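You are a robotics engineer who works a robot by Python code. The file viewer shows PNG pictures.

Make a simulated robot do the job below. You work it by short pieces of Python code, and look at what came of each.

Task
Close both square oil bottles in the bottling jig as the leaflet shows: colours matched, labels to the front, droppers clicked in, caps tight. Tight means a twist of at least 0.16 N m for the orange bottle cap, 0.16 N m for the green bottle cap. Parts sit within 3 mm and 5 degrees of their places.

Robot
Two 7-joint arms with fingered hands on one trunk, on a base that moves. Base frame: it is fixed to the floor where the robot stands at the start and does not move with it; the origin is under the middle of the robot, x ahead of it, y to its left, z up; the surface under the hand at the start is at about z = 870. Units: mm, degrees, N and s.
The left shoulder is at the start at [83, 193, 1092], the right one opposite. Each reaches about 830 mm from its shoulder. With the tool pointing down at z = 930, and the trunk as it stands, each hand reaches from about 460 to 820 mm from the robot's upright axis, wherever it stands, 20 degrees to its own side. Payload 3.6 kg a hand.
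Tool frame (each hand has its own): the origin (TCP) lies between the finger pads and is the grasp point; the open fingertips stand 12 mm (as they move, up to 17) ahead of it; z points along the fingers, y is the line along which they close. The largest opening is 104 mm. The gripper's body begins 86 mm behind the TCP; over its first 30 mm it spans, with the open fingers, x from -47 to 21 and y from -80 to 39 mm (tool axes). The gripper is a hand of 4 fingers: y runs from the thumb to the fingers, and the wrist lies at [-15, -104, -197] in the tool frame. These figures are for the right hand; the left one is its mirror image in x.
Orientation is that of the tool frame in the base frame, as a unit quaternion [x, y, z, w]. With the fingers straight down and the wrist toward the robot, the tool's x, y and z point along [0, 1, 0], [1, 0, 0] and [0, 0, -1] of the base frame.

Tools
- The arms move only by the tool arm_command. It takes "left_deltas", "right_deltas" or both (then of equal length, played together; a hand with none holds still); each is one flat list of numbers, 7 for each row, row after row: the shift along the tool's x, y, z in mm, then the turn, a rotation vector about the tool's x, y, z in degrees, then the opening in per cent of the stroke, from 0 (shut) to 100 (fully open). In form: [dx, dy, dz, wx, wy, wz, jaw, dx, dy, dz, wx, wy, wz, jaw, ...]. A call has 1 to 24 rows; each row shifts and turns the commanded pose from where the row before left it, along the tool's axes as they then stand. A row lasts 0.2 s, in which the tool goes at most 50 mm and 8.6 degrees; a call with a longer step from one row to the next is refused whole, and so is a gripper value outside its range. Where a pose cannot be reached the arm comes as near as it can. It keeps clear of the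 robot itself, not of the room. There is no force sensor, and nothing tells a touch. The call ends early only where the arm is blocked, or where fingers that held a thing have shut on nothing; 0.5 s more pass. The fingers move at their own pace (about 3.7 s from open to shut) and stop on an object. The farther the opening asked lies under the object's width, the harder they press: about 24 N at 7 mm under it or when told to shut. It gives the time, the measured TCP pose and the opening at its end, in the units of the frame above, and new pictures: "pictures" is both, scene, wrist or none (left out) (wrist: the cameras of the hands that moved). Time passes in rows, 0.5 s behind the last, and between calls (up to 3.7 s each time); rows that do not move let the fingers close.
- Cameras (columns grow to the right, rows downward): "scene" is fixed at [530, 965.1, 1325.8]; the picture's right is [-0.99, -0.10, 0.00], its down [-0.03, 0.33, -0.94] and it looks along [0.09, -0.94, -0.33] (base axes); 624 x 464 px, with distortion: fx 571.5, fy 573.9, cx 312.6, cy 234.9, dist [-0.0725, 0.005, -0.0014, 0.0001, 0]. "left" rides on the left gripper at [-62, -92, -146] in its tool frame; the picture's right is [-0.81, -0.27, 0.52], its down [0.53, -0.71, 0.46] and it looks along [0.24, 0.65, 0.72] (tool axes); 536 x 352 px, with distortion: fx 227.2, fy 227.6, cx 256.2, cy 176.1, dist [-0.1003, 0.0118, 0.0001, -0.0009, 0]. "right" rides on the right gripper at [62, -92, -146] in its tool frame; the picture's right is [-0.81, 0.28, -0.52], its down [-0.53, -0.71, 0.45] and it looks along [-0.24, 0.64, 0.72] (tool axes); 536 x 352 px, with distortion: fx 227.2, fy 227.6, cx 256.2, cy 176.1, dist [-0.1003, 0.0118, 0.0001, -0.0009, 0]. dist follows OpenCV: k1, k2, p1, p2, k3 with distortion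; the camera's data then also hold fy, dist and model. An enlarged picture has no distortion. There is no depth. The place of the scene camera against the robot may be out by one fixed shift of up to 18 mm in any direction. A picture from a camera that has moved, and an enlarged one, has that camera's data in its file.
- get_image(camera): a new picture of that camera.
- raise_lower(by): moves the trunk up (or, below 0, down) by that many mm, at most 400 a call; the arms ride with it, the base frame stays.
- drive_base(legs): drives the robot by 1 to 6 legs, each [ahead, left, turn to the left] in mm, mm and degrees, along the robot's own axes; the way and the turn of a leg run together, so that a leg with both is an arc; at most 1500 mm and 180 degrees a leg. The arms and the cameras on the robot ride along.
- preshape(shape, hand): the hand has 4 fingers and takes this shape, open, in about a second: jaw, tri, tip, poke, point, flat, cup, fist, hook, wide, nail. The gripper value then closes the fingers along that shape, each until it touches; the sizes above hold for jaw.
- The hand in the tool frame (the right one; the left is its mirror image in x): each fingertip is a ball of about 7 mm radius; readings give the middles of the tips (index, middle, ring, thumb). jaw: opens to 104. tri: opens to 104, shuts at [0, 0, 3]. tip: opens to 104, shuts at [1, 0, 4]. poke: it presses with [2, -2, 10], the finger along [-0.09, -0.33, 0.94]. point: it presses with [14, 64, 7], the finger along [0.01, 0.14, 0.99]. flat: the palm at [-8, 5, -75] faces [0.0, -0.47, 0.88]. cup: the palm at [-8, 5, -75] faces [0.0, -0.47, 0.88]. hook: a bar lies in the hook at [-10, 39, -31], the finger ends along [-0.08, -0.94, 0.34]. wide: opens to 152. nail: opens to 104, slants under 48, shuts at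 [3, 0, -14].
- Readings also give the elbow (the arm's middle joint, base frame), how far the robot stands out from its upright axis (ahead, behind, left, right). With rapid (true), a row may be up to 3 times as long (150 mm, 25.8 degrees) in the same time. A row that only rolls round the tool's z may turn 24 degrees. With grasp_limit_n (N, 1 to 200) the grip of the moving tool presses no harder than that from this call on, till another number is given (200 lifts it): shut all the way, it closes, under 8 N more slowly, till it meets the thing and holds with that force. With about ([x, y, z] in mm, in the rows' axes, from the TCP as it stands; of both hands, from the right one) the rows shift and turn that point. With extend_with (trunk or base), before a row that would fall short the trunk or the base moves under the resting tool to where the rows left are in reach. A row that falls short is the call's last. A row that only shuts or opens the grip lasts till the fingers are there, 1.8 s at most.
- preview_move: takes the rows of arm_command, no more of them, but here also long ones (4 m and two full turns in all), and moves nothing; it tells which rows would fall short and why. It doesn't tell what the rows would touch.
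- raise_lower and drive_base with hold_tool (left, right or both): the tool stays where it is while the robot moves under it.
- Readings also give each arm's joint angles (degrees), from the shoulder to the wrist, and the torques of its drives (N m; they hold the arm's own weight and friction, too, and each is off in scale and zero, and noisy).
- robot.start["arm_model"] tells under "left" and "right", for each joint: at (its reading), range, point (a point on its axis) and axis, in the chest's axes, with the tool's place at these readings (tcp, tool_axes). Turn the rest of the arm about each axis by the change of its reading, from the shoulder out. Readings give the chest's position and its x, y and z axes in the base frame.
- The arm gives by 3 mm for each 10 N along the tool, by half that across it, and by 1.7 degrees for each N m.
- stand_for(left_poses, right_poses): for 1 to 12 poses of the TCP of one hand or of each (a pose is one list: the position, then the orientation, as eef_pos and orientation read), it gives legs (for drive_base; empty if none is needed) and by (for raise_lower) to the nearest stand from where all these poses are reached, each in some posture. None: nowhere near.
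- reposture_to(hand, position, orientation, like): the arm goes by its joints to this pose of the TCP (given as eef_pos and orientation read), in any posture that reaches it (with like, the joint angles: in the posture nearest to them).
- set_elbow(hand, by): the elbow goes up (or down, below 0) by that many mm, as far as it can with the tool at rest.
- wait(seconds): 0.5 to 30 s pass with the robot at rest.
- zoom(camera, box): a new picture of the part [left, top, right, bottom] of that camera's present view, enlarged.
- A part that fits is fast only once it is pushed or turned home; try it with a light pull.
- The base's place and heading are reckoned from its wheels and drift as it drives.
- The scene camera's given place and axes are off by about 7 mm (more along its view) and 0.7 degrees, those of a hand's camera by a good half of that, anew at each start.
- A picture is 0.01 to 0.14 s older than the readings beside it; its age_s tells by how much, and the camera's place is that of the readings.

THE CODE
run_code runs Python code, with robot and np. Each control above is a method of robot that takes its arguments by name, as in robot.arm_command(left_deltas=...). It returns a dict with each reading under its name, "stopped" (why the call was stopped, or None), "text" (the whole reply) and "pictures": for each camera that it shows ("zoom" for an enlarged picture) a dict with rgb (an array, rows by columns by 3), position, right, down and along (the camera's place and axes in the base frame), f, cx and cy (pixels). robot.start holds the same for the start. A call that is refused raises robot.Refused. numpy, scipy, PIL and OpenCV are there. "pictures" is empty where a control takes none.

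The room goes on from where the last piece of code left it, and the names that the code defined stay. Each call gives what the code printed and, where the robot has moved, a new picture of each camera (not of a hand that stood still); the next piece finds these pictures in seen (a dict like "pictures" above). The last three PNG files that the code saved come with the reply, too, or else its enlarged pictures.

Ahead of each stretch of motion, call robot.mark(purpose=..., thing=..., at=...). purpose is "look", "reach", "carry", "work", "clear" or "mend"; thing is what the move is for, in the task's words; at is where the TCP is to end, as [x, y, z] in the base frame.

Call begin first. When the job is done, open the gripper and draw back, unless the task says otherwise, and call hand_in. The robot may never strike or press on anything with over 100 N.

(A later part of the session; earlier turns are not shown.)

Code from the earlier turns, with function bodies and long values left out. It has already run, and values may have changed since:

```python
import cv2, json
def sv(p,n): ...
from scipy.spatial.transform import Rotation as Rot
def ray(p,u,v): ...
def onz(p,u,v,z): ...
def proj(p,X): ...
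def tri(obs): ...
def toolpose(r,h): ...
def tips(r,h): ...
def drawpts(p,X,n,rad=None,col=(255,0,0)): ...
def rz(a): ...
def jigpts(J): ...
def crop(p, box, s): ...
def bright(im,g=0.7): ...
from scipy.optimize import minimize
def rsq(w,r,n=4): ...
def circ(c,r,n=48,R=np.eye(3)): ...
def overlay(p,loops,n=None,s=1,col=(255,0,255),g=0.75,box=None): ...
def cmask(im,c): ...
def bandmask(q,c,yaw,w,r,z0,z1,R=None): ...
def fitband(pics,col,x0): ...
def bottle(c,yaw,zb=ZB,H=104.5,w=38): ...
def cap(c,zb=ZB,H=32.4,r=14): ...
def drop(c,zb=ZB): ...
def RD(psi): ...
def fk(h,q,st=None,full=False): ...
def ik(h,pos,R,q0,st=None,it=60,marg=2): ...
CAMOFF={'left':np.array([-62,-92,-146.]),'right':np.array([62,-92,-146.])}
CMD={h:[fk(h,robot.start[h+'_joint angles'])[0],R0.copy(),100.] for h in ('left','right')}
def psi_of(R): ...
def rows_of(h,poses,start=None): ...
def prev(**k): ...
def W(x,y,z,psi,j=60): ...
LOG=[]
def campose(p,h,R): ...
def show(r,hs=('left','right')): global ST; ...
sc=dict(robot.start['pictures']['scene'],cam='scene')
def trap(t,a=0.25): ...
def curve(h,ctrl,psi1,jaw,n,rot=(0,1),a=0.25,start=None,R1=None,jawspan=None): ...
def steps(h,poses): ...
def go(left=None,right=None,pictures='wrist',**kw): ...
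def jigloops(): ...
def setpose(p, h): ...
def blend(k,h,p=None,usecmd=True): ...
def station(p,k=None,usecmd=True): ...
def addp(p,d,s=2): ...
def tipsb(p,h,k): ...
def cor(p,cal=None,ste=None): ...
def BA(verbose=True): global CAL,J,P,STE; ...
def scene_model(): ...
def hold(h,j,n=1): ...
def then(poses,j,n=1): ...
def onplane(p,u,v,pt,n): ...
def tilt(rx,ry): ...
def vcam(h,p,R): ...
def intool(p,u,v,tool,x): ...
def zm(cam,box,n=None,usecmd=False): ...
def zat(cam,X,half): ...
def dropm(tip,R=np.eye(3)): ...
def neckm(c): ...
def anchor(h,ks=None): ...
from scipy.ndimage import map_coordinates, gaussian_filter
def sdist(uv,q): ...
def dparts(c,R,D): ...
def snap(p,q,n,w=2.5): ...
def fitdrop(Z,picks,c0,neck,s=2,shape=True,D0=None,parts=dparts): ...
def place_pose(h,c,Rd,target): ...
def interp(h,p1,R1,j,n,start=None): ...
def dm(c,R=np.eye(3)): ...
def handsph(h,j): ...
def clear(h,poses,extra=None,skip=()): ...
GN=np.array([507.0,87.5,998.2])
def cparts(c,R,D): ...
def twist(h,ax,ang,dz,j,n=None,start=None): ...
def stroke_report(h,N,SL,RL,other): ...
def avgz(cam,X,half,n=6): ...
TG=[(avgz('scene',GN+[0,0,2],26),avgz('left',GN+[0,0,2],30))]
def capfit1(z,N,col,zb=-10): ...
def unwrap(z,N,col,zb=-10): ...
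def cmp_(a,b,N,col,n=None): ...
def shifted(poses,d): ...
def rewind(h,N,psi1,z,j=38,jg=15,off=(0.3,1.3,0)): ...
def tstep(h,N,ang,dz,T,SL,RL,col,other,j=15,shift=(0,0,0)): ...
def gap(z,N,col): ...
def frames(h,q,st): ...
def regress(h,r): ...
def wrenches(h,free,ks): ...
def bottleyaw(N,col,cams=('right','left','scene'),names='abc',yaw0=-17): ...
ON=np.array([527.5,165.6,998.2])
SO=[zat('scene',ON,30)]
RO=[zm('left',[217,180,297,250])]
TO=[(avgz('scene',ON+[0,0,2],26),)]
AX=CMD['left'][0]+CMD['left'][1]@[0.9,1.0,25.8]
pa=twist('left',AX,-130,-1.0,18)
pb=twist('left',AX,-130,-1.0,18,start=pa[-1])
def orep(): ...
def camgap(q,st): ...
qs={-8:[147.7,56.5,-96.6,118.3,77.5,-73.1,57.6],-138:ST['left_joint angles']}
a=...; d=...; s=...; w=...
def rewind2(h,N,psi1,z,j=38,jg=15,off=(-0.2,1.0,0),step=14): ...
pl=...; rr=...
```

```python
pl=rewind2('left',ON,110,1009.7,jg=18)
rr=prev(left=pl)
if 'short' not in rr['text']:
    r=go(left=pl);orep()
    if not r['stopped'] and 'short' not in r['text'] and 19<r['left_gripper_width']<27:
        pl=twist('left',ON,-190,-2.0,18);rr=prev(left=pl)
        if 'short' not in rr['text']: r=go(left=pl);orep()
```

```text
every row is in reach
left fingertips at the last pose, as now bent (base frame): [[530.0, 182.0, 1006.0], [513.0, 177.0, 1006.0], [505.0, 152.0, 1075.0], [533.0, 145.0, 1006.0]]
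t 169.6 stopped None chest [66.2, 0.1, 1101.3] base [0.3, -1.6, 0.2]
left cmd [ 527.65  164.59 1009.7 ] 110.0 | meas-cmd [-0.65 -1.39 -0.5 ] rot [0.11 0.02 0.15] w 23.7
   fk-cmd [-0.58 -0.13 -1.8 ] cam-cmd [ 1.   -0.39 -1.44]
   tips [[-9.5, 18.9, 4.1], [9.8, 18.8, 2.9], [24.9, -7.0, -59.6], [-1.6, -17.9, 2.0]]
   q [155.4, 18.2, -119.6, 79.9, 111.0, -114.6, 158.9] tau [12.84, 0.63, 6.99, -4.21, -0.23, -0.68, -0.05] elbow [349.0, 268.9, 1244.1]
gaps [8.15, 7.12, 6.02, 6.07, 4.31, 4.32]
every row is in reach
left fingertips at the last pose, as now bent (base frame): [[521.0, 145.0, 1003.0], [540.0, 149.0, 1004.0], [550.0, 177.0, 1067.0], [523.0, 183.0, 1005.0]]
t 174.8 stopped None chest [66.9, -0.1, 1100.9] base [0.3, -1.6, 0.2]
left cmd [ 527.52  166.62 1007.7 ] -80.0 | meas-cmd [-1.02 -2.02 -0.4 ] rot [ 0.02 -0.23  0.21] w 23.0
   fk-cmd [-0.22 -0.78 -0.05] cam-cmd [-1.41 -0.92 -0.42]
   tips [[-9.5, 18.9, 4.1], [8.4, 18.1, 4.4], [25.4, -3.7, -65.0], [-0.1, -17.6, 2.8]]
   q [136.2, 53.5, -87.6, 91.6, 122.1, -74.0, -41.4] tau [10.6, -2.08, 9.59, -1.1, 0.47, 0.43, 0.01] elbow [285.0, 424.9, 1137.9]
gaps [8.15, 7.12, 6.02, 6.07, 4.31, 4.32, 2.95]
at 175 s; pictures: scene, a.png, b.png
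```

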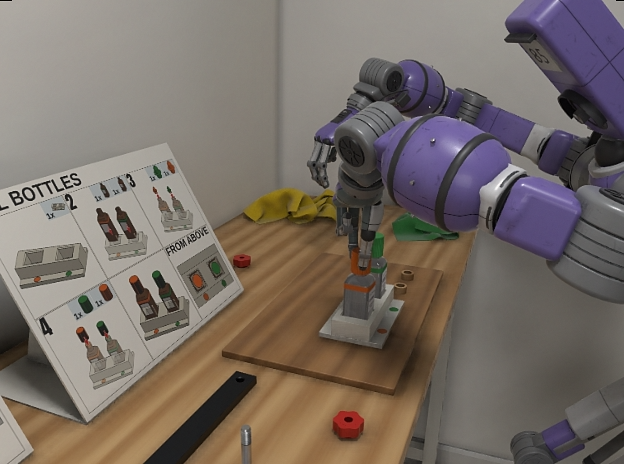

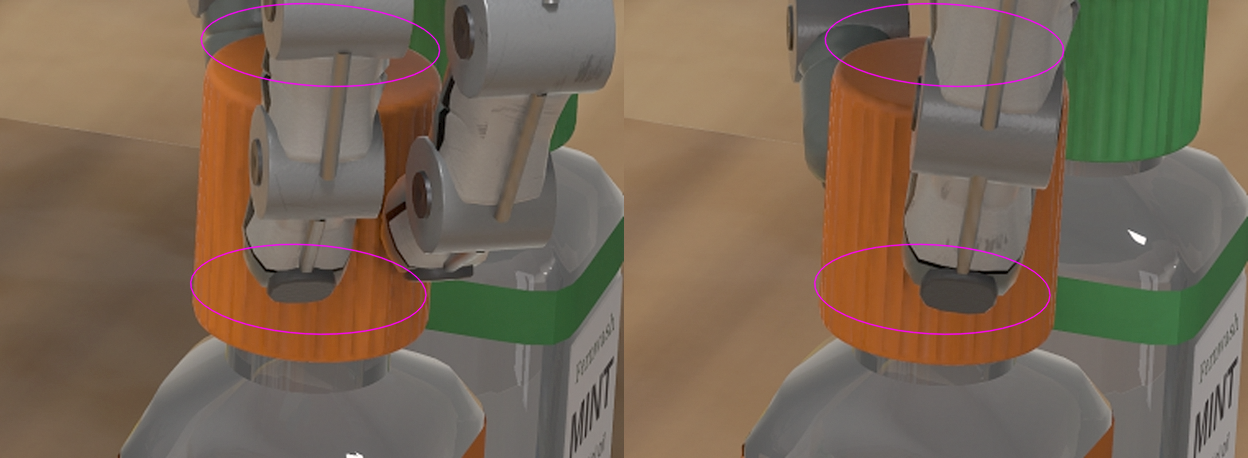

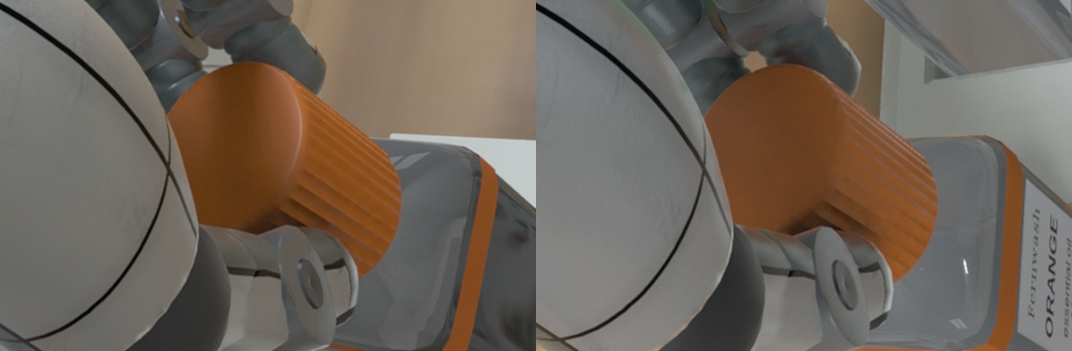

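```python
CMD['left'][0]=CMD['left'][0]+[-0.5,-0.7,-0.6]
pl=rewind2('left',ON,100,1007.0,jg=15)
rr=prev(left=pl)
if 'short' not in rr['text']:
    r=go(left=pl,grasp_limit_n=22);orep()
    if not r['stopped'] and 'short' not in r['text'] and 19<r['left_gripper_width']<27:
        r=go(left=twist('left',ON,-82,-1.2,15));orep()
FREE_L=[0,1,5,6]+list(range(8,48,6))+[k for k in range(48,len(LOG)) if LOG[k][0]['t'] in (135.8,137.8,141.9,158.3,163.5,169.6,174.8)]+[len(LOG)-2]
wrenches('left',FREE_L,range(50,len(LOG)))
```

```text
every row is in reach
left fingertips at the last pose, as now bent (base frame): [[533.0, 184.0, 1003.0], [516.0, 181.0, 1003.0], [503.0, 156.0, 1072.0], [530.0, 146.0, 1004.0]]
t 180.5 stopped None chest [66.0, 1.7, 1103.1] base [0.3, -1.6, 0.2]
left cmd [ 527.48  164.58 1007.  ] 100.0 | meas-cmd [-0.18 -1.38 -0.2 ] rot [-0.01  0.11 -0.02] w 23.4
   fk-cmd [-0.55  0.99 -0.28] cam-cmd [-0.38 -0.45  0.24]
   tips [[-9.5, 18.9, 4.1], [9.1, 18.8, 3.0], [25.5, -7.1, -61.1], [0.2, -16.9, 2.2]]
   q [155.8, 20.2, -118.1, 85.4, 106.0, -112.4, 152.7] tau [12.52, 0.18, 6.99, -4.08, -0.24, -0.58, -0.02] elbow [344.2, 276.7, 1241.4]
gaps [8.15, 7.12, 6.02, 6.07, 4.31, 4.32, 2.95, 2.76]
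t 183.1 stopped None chest [65.9, 2.1, 1103.0] base [0.3, -1.6, 0.2]
left cmd [ 526.49  165.48 1005.8 ] 18.0 | meas-cmd [-0.79  0.42  1.  ] rot [0.16 0.03 0.39] w 22.9
   fk-cmd [-0.75  1.77  0.19] cam-cmd [-0.51 -0.71 -0.38]
   tips [[-7.7, 18.9, 4.4], [9.7, 17.1, 2.7], [24.6, -3.8, -66.4], [-3.1, -17.2, 2.0]]
   q [152.2, 47.4, -103.2, 118.0, 74.0, -86.9, 87.8] tau [9.94, -2.74, 9.56, -2.56, -0.53, 0.64, -0.05] elbow [289.7, 400.0, 1196.7]
gaps [8.15, 7.12, 6.02, 6.07, 4.31, 4.32, 2.95, 2.76, 2.25]
resid sd [0.48 0.45 0.3  0.3  0.05 0.06 0.03]
50 141.9 psi 122 F [ 0.4  0.5 -0.9] M [-0.05  0.06  0.02] sd Mz 0.08 yaw lag -0.07 thumb x -1.1
51 143.8 psi 122 F [-0.3  0.4 -4.1] M [ 0.    0.02 -0.  ] sd Mz 0.08 yaw lag -0.08 thumb x -1.1
52 147.5 psi -8 F [ 0.9  0.9 -4.2] M [-0.09  0.05 -0.14] sd Mz 0.08 yaw lag 0.19 thumb x 0.7
53 151.4 psi -138 F [-0.1 -0.4 -5.4] M [ 0.1  -0.02 -0.15] sd Mz 0.08 yaw lag 0.3 thumb x 0.7
54 158.3 psi 110 F [ 0.1 -0.3  0.8] M [ 0.04  0.04 -0.02] sd Mz 0.08 yaw lag -0.15 thumb x 0.3
55 163.5 psi -80 F [0.7 0.9 0.5] M [-0.    0.07 -0.1 ] sd Mz 0.09 yaw lag 0.1 thumb x 1.0
56 169.6 psi 110 F [0.1 0.1 0.5] M [0.01 0.05 0.01] sd Mz 0.08 yaw lag 0.13 thumb x -1.6
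57 174.8 psi -80 F [-0.2 -1.2 -0.5] M [0.06 0.01 0.03] sd Mz 0.09 yaw lag 0.26 thumb x -0.1
58 180.5 psi 100 F [ 0.2 -0.2 -0.1] M [0.05 0.05 0.05] sd Mz 0.08 yaw lag 0.04 thumb x 0.2
59 183.1 psi 18 F [ 0.7 -2.6  0.1] M [ 0.04 -0.01 -0.11] sd Mz 0.08 yaw lag 0.31 thumb x -3.1
at 183 s; pictures: scene, left, a.png, b.png
```

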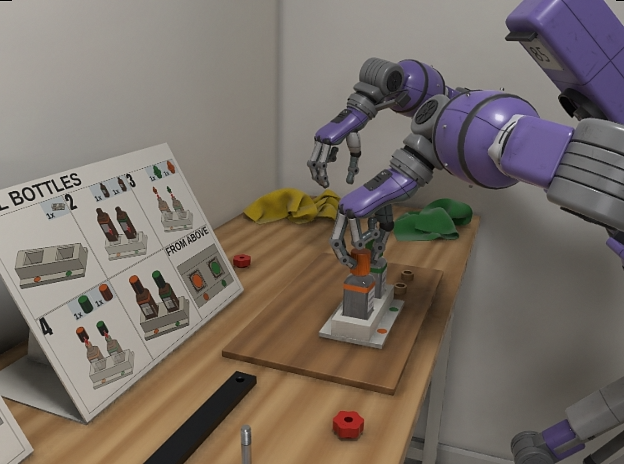

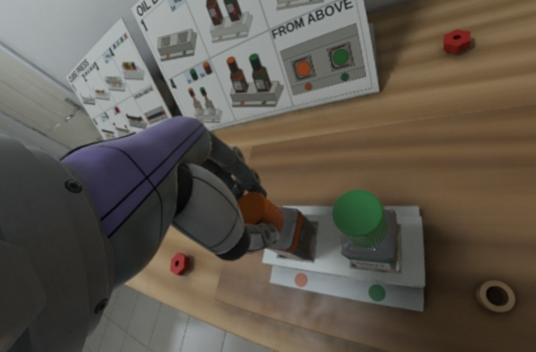

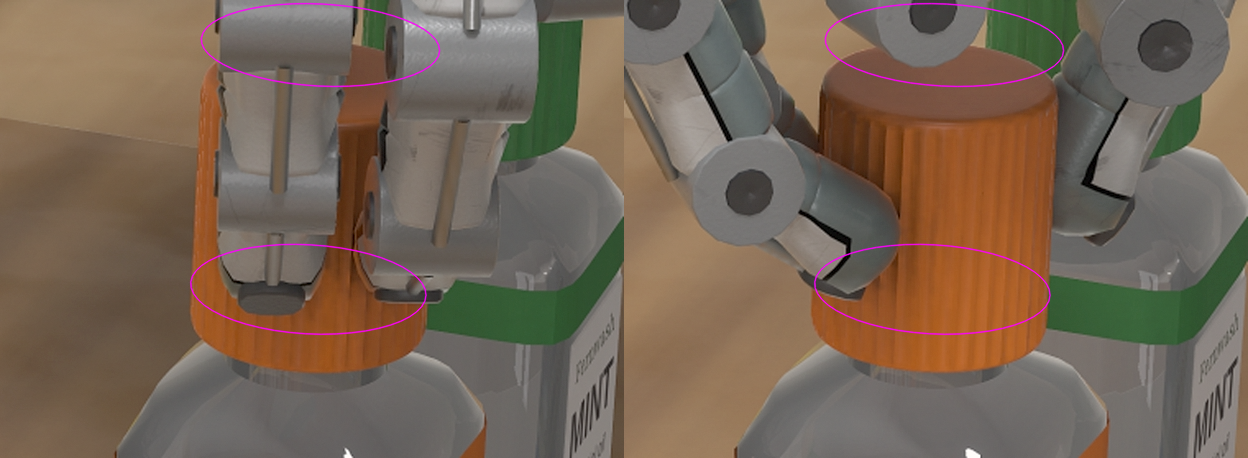

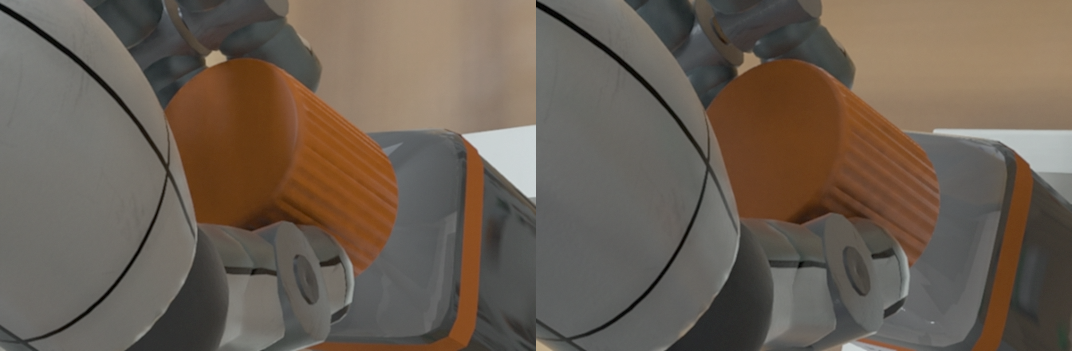

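```python
r=go(left=twist('left',ON,-31.5,-0.3,15));orep()
cmp_(TO[-2],TO[-1],ON,'o','d')
wrenches('left',FREE_L,range(58,len(LOG)))
```

```text
t 184.6 stopped None chest [65.8, 0.5, 1102.8] base [0.3, -1.6, 0.2]
left cmd [ 526.57  166.03 1005.5 ] -13.5 | meas-cmd [ 1.53  4.17 -0.3 ] rot [ 0.03 -0.41  0.75] w 22.1
   fk-cmd [-0.26  2.05 -0.36] cam-cmd [-0.91  1.93 -0.03]
   tips [[-8.3, 20.1, 4.9], [9.3, 14.9, 3.0], [24.6, -3.8, -66.4], [-1.5, -18.7, 2.2]]
   q [148.0, 57.3, -98.7, 117.7, 79.0, -69.9, 51.3] tau [9.06, -5.92, 10.77, 0.12, 0.38, 1.9, -0.12] elbow [260.9, 438.9, 1170.5]
gaps [8.15, 7.12, 6.02, 6.07, 4.31, 4.32, 2.95, 2.76, 2.25, 2.17]
scene ribs [(27.6, 0.71), (18.4, 0.57), (37.0, 0.46), (9.2, 0.37)]
scene stains [(27.0, 0.47), (33.6, 0.4), (21.6, 0.34), (42.8, 0.27)]
resid sd [0.48 0.45 0.3  0.3  0.05 0.06 0.03]
58 180.5 psi 100 F [ 0.2 -0.2 -0.1] M [0.05 0.05 0.05] sd Mz 0.08 yaw lag 0.04 thumb x 0.2
59 183.1 psi 18 F [ 0.7 -2.6  0.1] M [ 0.04 -0.01 -0.11] sd Mz 0.08 yaw lag 0.31 thumb x -3.1
60 184.6 psi -14 F [-0.7 -7.8  0.1] M [ 0.16 -0.11 -0.34] sd Mz 0.08 yaw lag 0.76 thumb x -1.5
at 185 s; pictures: scene, left, a.png, b.png, d.png
```

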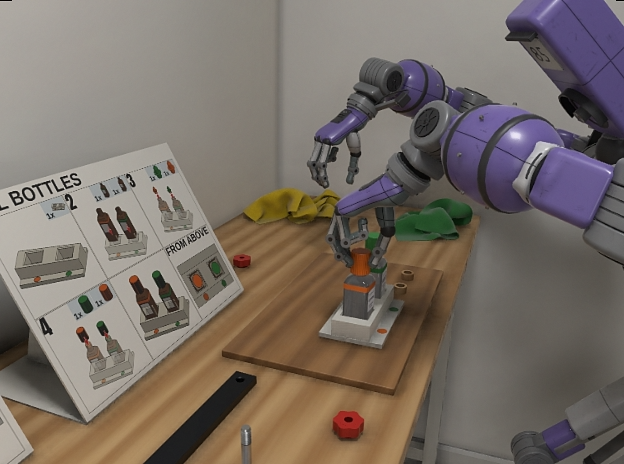

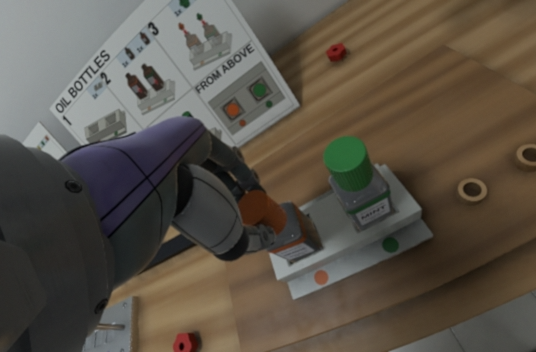

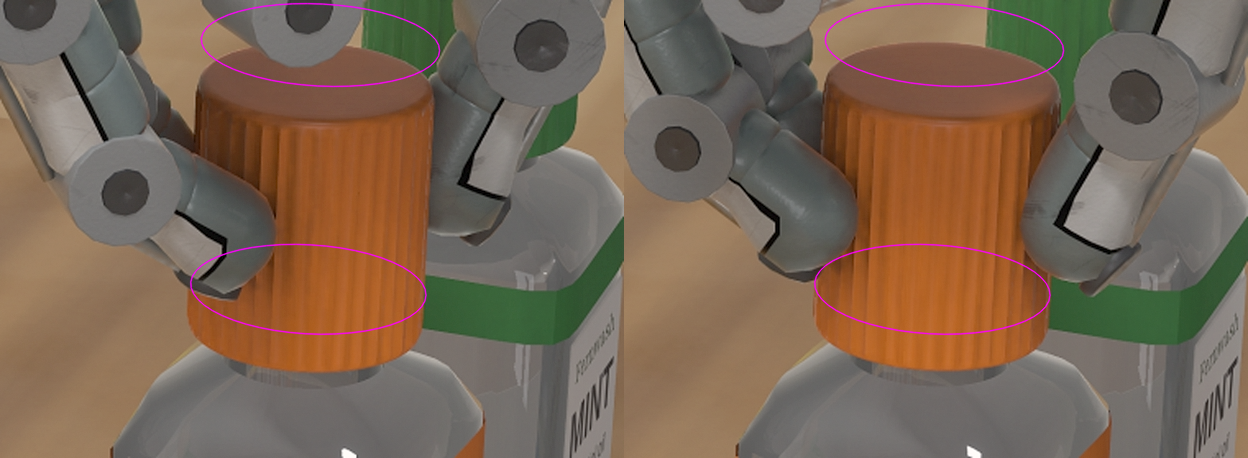

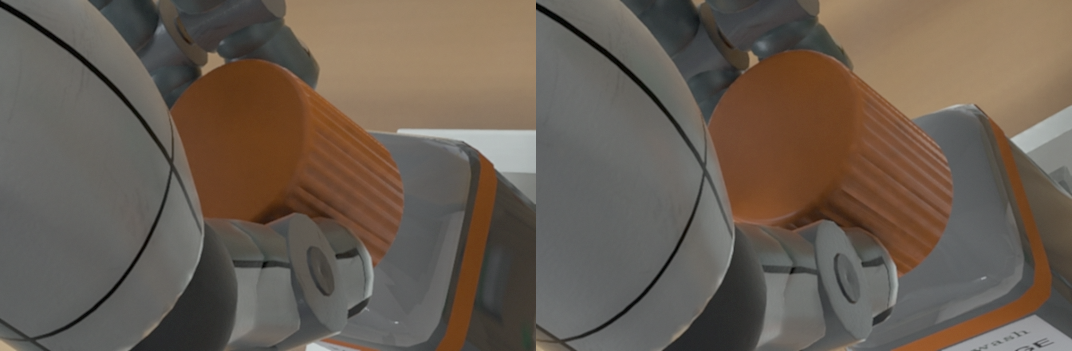

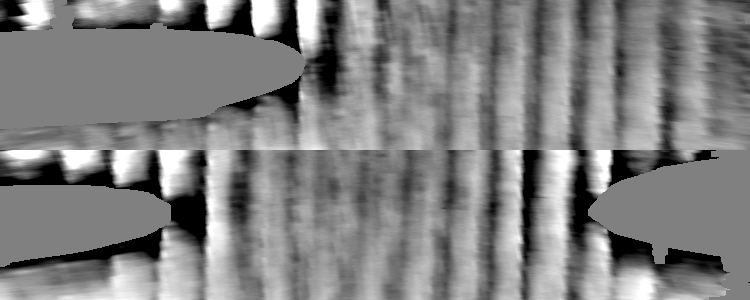

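```python
r=go(left=twist('left',ON,-8,-0.1,15));orep()
cmp_(TO[-2],TO[-1],ON,'o','d')
wrenches('left',FREE_L,range(58,len(LOG)))
Zb=bottleyaw(ON,'o',('left','scene'),'ef',-19)
```

```text
t 185.4 stopped None chest [66.4, 0.2, 1103.7] base [0.4, -1.6, 0.2]
left cmd [ 526.64  166.15 1005.4 ] -21.5 | meas-cmd [2.46 2.15 1.5 ] rot [-0.12 -0.64  0.15] w 13.8
   fk-cmd [2.45 1.28 0.82] cam-cmd [2.13 2.1  1.16]
   tips [[-9.0, 14.2, 3.1], [9.1, 8.8, 0.4], [24.6, -3.8, -66.4], [8.6, -1.8, -1.8]]
   q [147.4, 58.6, -98.6, 115.6, 83.6, -65.4, 39.4] tau [7.96, -5.25, 8.48, 1.59, 1.33, 0.75, 0.08] elbow [257.1, 442.2, 1167.5]
gaps [8.15, 7.12, 6.02, 6.07, 4.31, 4.32, 2.95, 2.76, 2.25, 2.17, 6.8]
scene ribs [(56.0, 0.41), (46.8, 0.37), (73.4, 0.37), (66.4, 0.3)]
scene stains [(77.0, 0.35), (62.2, 0.3), (56.8, 0.3), (73.0, 0.28)]
resid sd [0.48 0.45 0.3  0.3  0.05 0.06 0.03]
58 180.5 psi 100 F [ 0.2 -0.2 -0.1] M [0.05 0.05 0.05] sd Mz 0.08 yaw lag 0.04 thumb x 0.2
59 183.1 psi 18 F [ 0.7 -2.6  0.1] M [ 0.04 -0.01 -0.11] sd Mz 0.08 yaw lag 0.31 thumb x -3.1
60 184.6 psi -14 F [-0.7 -7.8  0.1] M [ 0.16 -0.11 -0.34] sd Mz 0.08 yaw lag 0.76 thumb x -1.5
61 185.4 psi -22 F [-5.6 -6.5 -3.5] M [ 0.18 -0.13  0.03] sd Mz 0.08 yaw lag 0.11 thumb x 8.6
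left centre [524.38 167.54] yaw to jig 0.3 dz -0.6 err 948
scene centre [522.84 164.01] yaw to jig 1.4 dz 3.0 err 1514
at 185 s; pictures: scene, left, d.png, e.png, f.png
```

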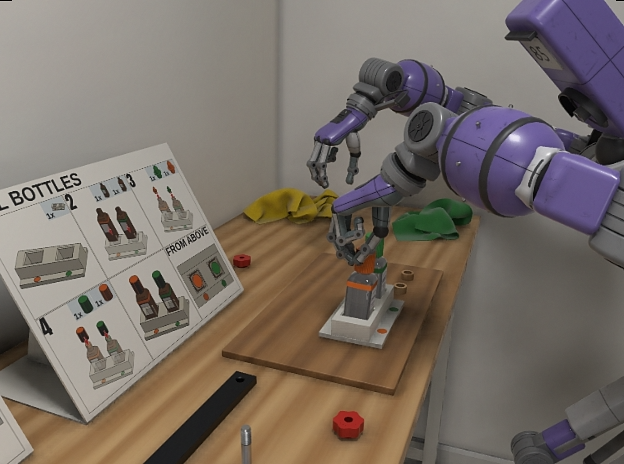

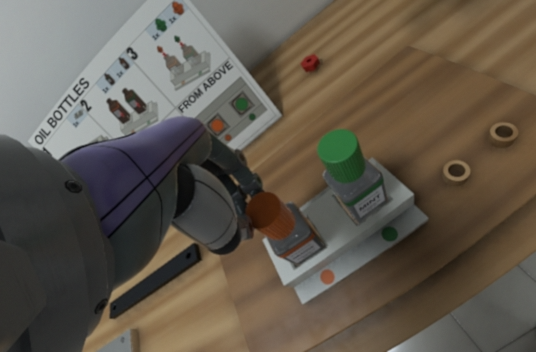

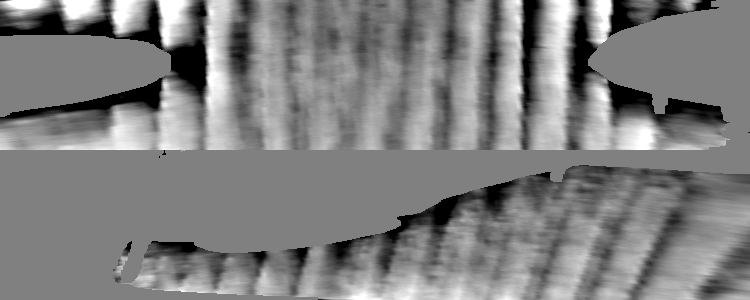

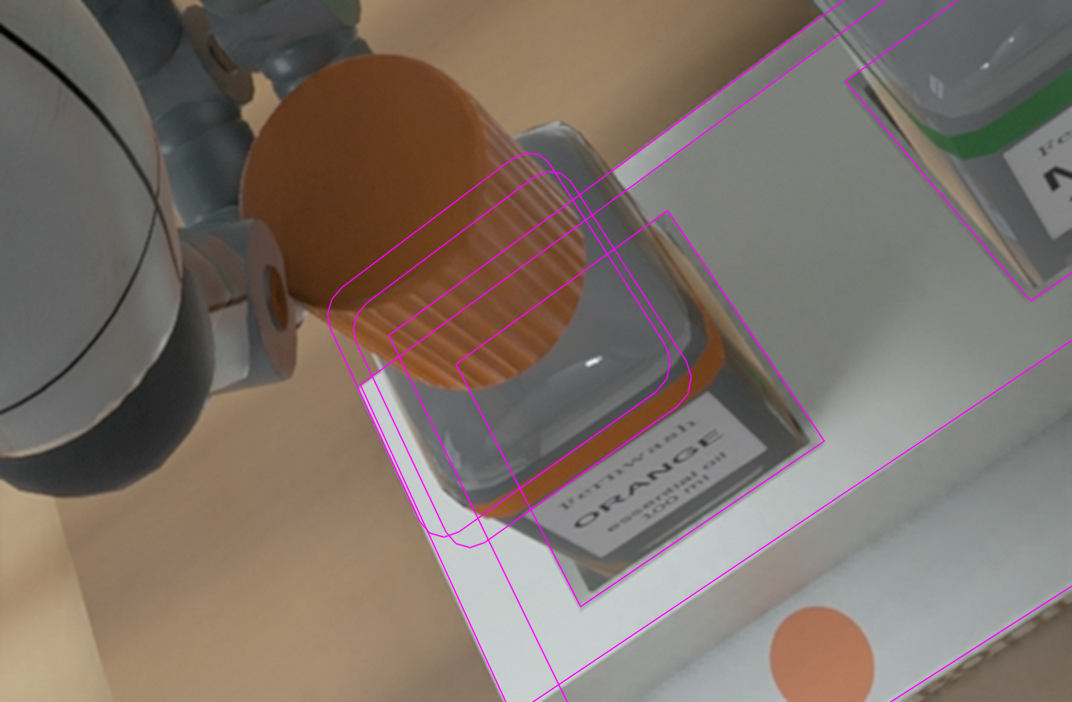

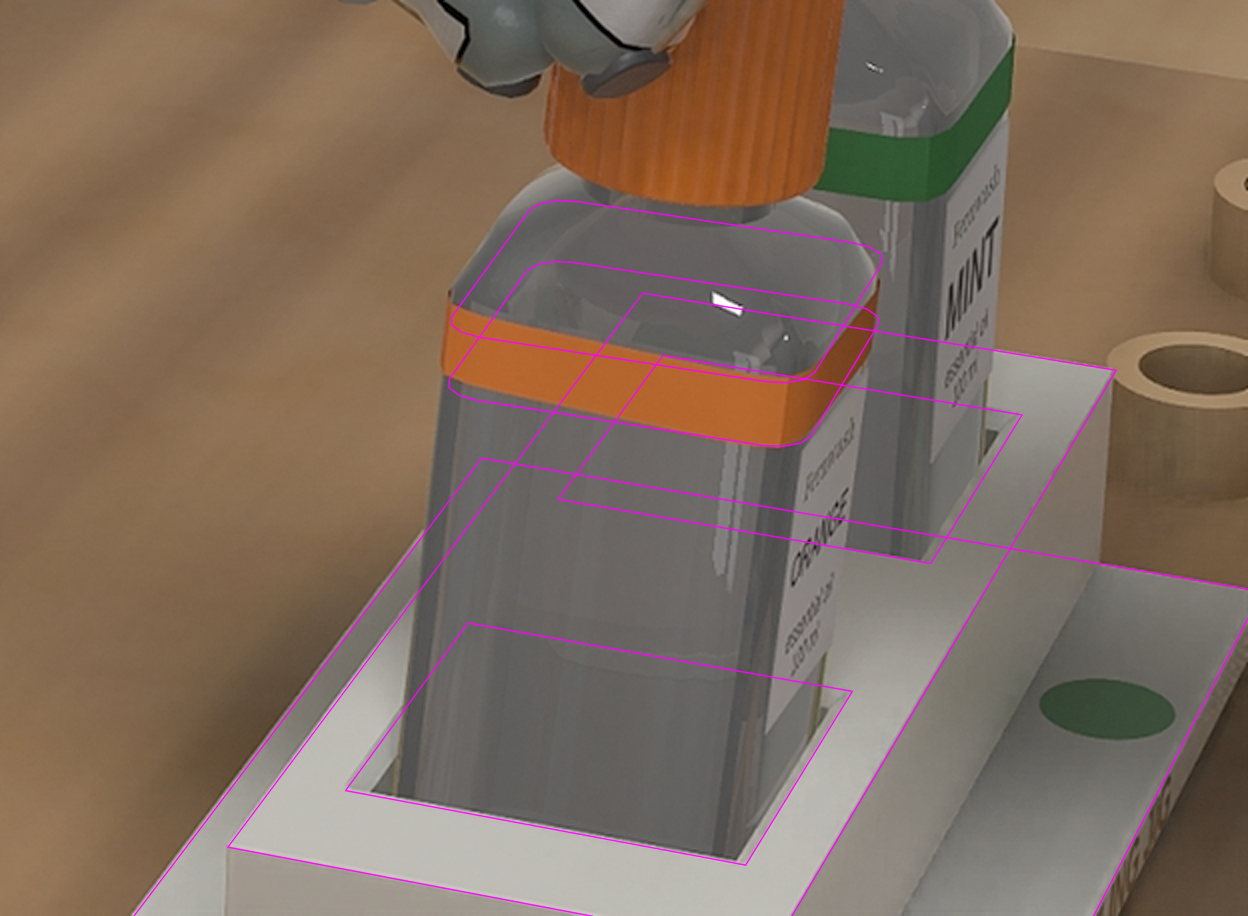

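```python
p0,Rl,_=CMD['left']; d=Rl@[13,10,0]
robot.mark(purpose='mend',thing='orange bottle',at=(p0+d+[0,0,30]).round(1).tolist())
pl=[(p0+d*u+[0,0,z],Rl,j) for u,z,j in ((0.2,0,15),(0.5,0,15),(0.8,0.5,15),(1,2,15),(1.1,9,15),(1.1,19,15),(1.1,27,15),(1,31,40))]
r=go(left=pl)
TO.pop();orep()
cmp_(TO[-2],TO[-1],ON,'o','d')
Zb=bottleyaw(ON,'o',('left','scene'),'ef',-15)
```

```text
t 187.5 stopped None chest [66.6, -0.1, 1104.1] base [0.3, -1.6, 0.2]
left cmd [ 540.71  174.58 1036.4 ] -21.5 | meas-cmd [ 0.39 -0.48 -0.7 ] rot [ 0.03 -0.25  0.06] w 39.5
   fk-cmd [ 0.16 -0.75  0.69] cam-cmd [ 0.33  0.08 -0.  ]
   tips [[-8.2, 26.5, 3.3], [9.8, 27.7, 3.9], [24.5, -6.8, -55.4], [-1.3, -27.7, 3.0]]
   q [148.8, 56.9, -95.9, 110.0, 88.1, -68.6, 34.7] tau [9.67, -3.04, 9.15, -2.6, -0.23, 0.52, -0.05] elbow [263.2, 436.4, 1174.9]
gaps [8.15, 7.12, 6.02, 6.07, 4.31, 4.32, 2.95, 2.76, 2.25, 2.17, 2.1]
scene ribs [(-7.2, 0.45), (10.8, 0.42), (1.8, 0.39), (78.2, 0.36)]
scene stains [(70.0, 0.03), (60.0, 0.01), (37.2, -0.0), (53.8, -0.0)]
left centre [528.   165.35] yaw to jig 0.2 dz 0.2 err 242
scene centre [527.58 165.45] yaw to jig -0.3 dz 0.1 err 94
at 187 s; pictures: scene, left, d.png, e.png, f.png
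```

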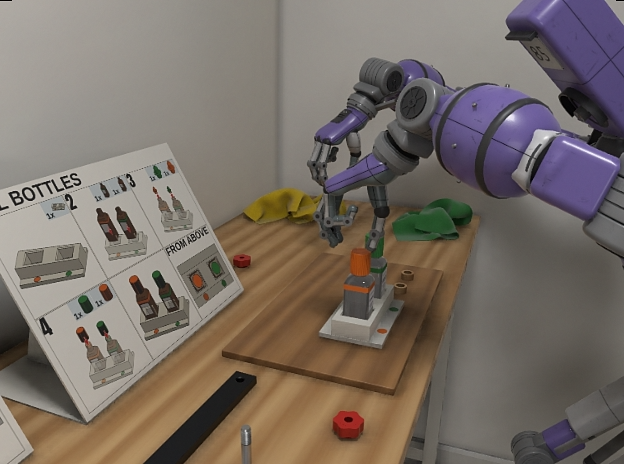

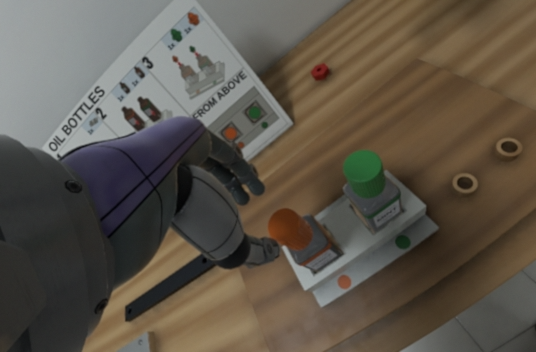

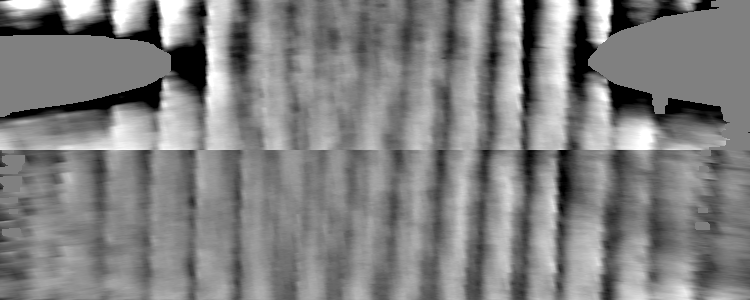

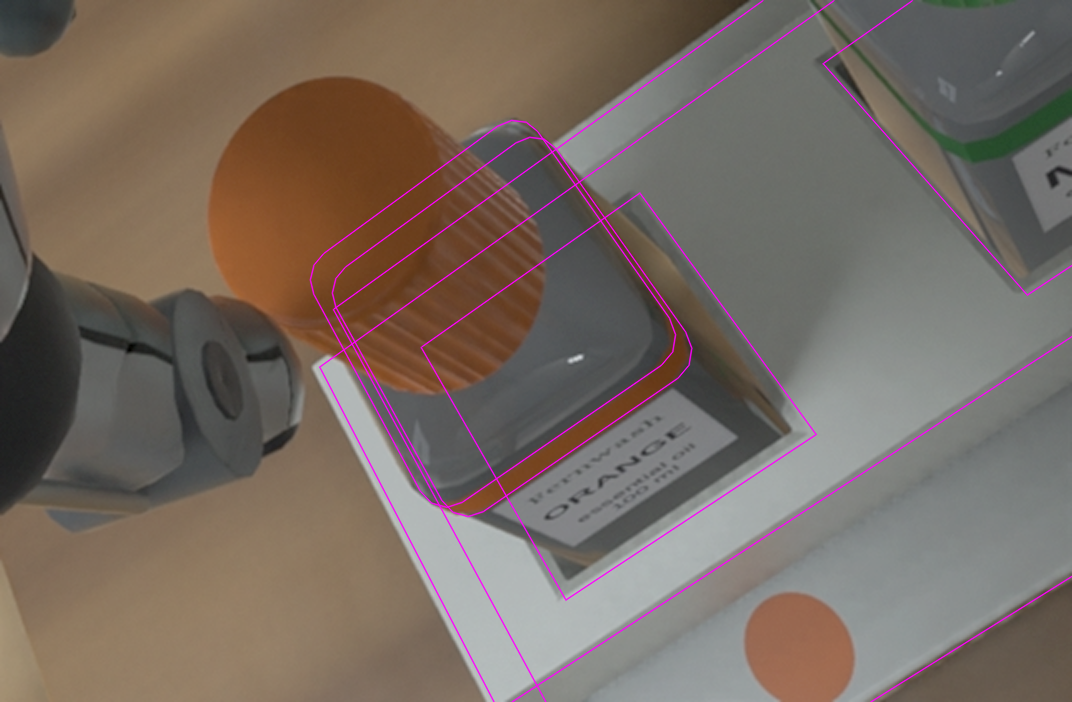

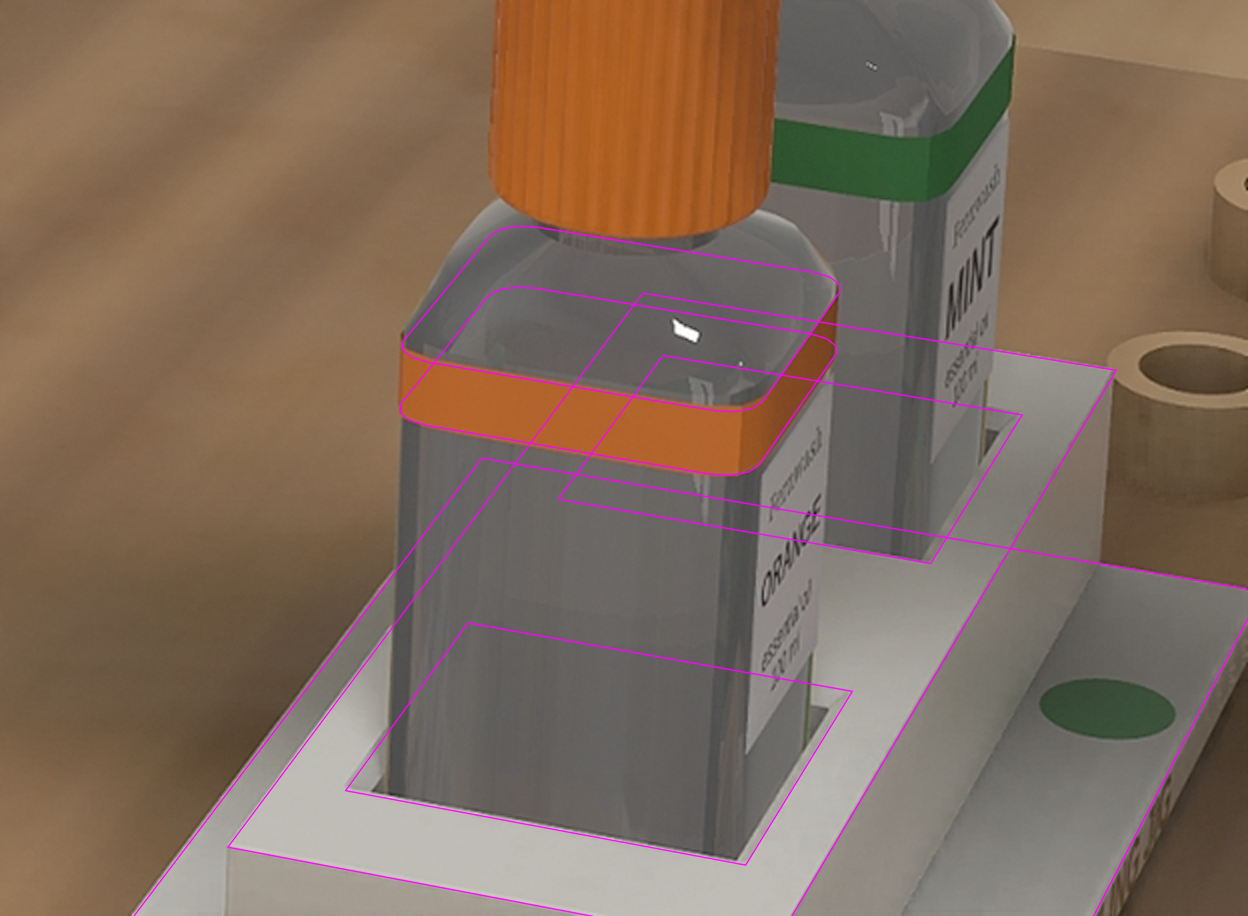

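```python
zn=avgz('scene',ON+[0,0,2],26,16)
Us=[unwrap(z,ON,'o') for z in (TO[-3][0],TO[-2][0],zn)]
sv(cv2.resize(np.clip(128+np.vstack([u[0] for u in Us])*1300,0,255).astype(np.uint8),None,fx=1.8,fy=1.8),'a')
def vh(A,m):
    m=cv2.erode(m,np.ones((11,41)));return (gaussian_filter(A,(2,3))-gaussian_filter(A,(14,3)))*m,m
V=[vh(*u) for u in Us]
sv(cv2.resize(np.clip(128+np.vstack([u[0] for u in V])*7000,0,255).astype(np.uint8),None,fx=1.8,fy=1.8),'b')
for a in (0,1):
    (X,ma),(Y,mb)=V[a],V[2]; lo,hi=((400,600),(260,490))[a]; cc=[]
    for s in range(-120,240):
        x=X[8:142,lo:hi];y=Y[8:142,lo-s:hi-s];cc.append((x*y).sum()/np.sqrt((x*x).sum()*(y*y).sum()))
    cc=np.array(cc);pk=sorted([i for i in range(1,len(cc)-1) if cc[i]>cc[i-1] and cc[i]>cc[i+1]],key=lambda i:-cc[i]);print(a,[(round((i-120)*.2,1),round(float(cc[i]),2)) for i in pk[:5]])
zg=avgz('scene',GN+[0,0,2],26,8)
print('gap orange',gap(zn,ON,'o'))
sv(np.hstack([bright(z['rgb']) for z in (TO[-2][0],zn)]),'c')
```

```text
0 [(23.2, 0.16), (-19.2, 0.05), (-4.6, 0.04), (-10.8, 0.02), (39.4, 0.02)]
1 [(-23.2, 0.15), (13.0, 0.1), (-6.4, 0.1), (30.4, 0.09), (18.4, 0.07)]
gap orange 2.11
at 187 s; pictures: a.png, b.png, c.png
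```

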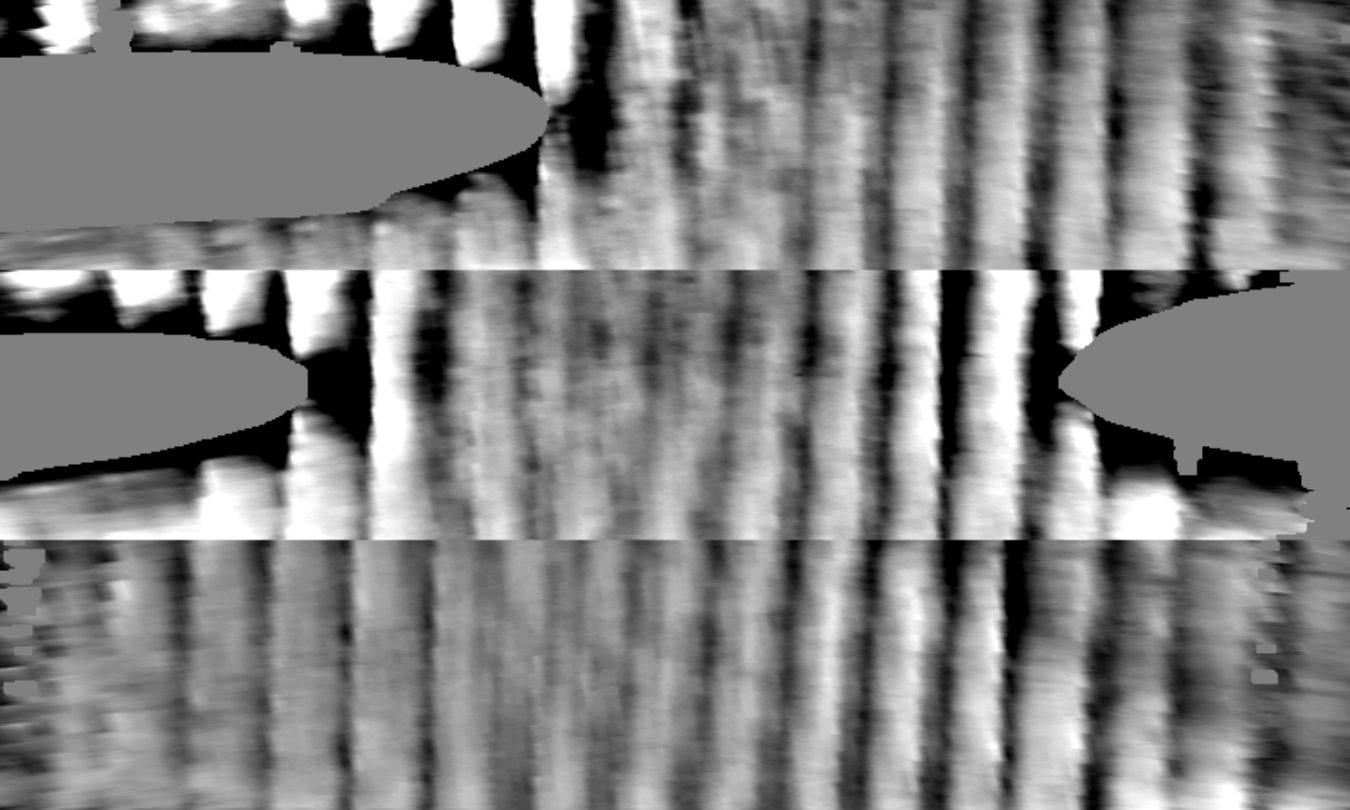

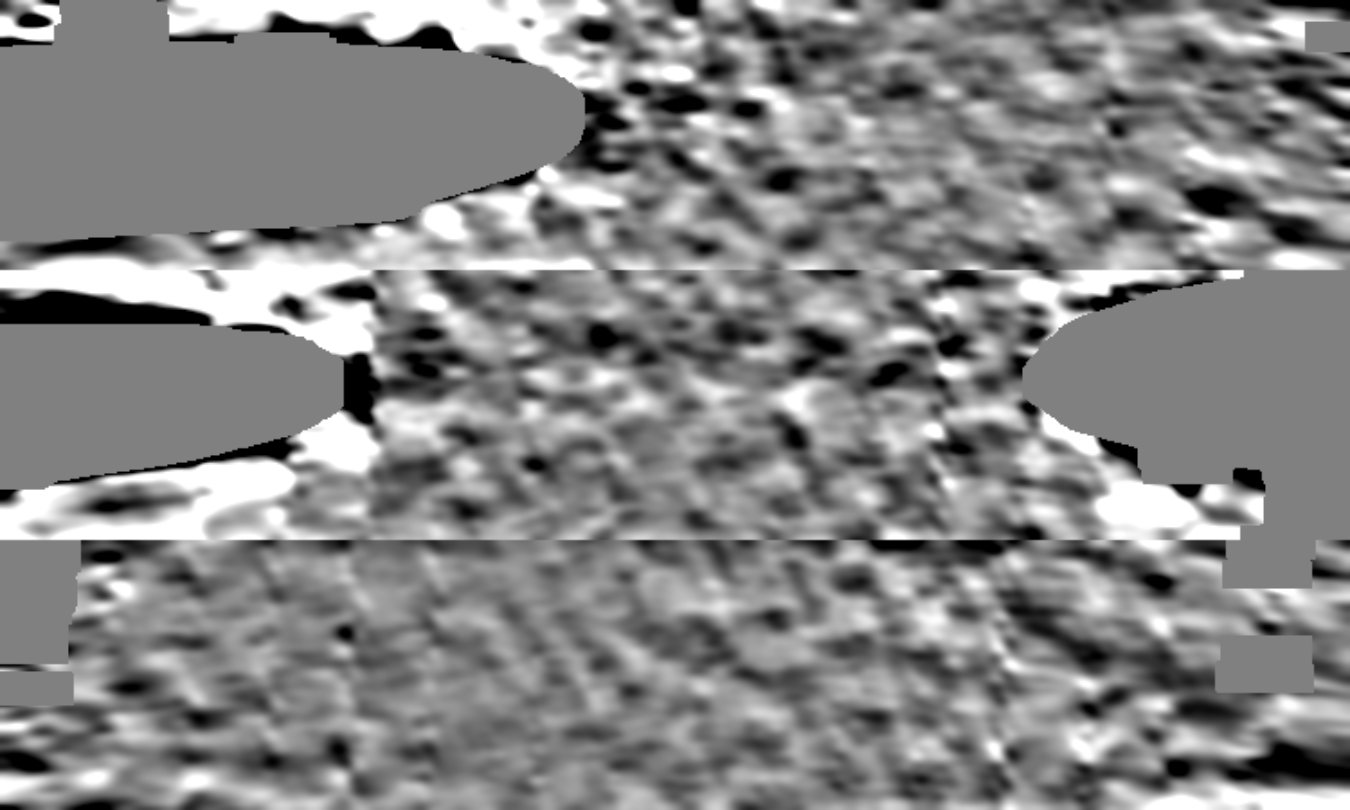

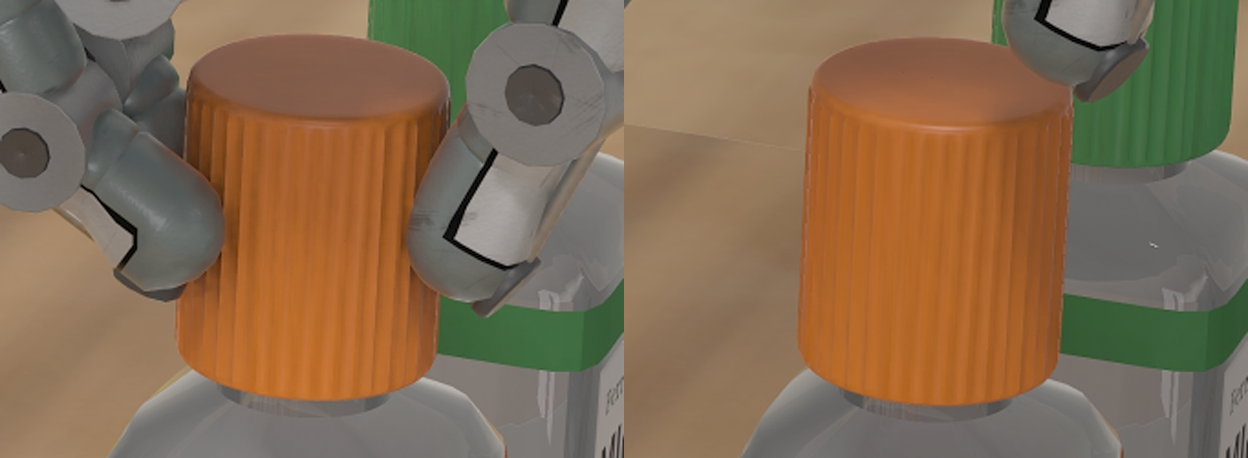

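```python
print(len(SO),len(RO),len(TO))
def yawfit(z,N,col,yaw0):
    q=cor(z);x0=np.array([N[0],N[1],yaw0,0.])
    mk=lambda x:bandmask(q,x[:2],x[2],39.6,4.2,N[2]-36.6+x[3],N[2]-29.3+x[3])
    roi=cv2.dilate((mk(x0)>0).astype(np.uint8),np.ones((31,31))); m=cmask(z['rgb'],col)*roi
    f=lambda x:(cv2.GaussianBlur(mk(x)-m,(0,0),1.5)**2).sum()+3*x[3]**2
    s=minimize(f,x0,method='Nelder-Mead',options=dict(initial_simplex=np.r_[[x0],x0+np.diag([1,1,3,1])],maxfev=400,xatol=.02,fatol=.05))
    return s.x[:2],round(s.x[2]-J[2],2),round(s.fun)
for i in (-4,-3,-1): print(i,RO[i]['st'],yawfit(RO[i],ON,'o',-17))
sv(np.vstack([cv2.resize(bright(SO[i]['rgb'][250:]),None,fx=2,fy=2,interpolation=cv2.INTER_CUBIC) for i in (-4,-3,-1)]),'a')
sv(np.hstack([bright(RO[i]['rgb']) for i in (-4,-3,-1)]),'b')
Us=[unwrap(z,GN,'g') for z in (TG[-4][0],TG[-1][0],TG[-4][1],TG[-1][1])]
sv(cv2.resize(np.clip(128+np.vstack([u[0] for u in Us])*900,0,255).astype(np.uint8),None,fx=1.5,fy=1),'c')
```

```text
12 12 11
-4 ('left', 59) (array([525.13, 165.21]), np.float64(-5.1), 235)
-3 ('left', 60) (array([525.93, 164.33]), np.float64(-4.56), 207)
-1 ('left', 62) (array([527.5, 165.6]), np.float64(-2.32), 0)
at 187 s; pictures: a.png, b.png, c.png
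```

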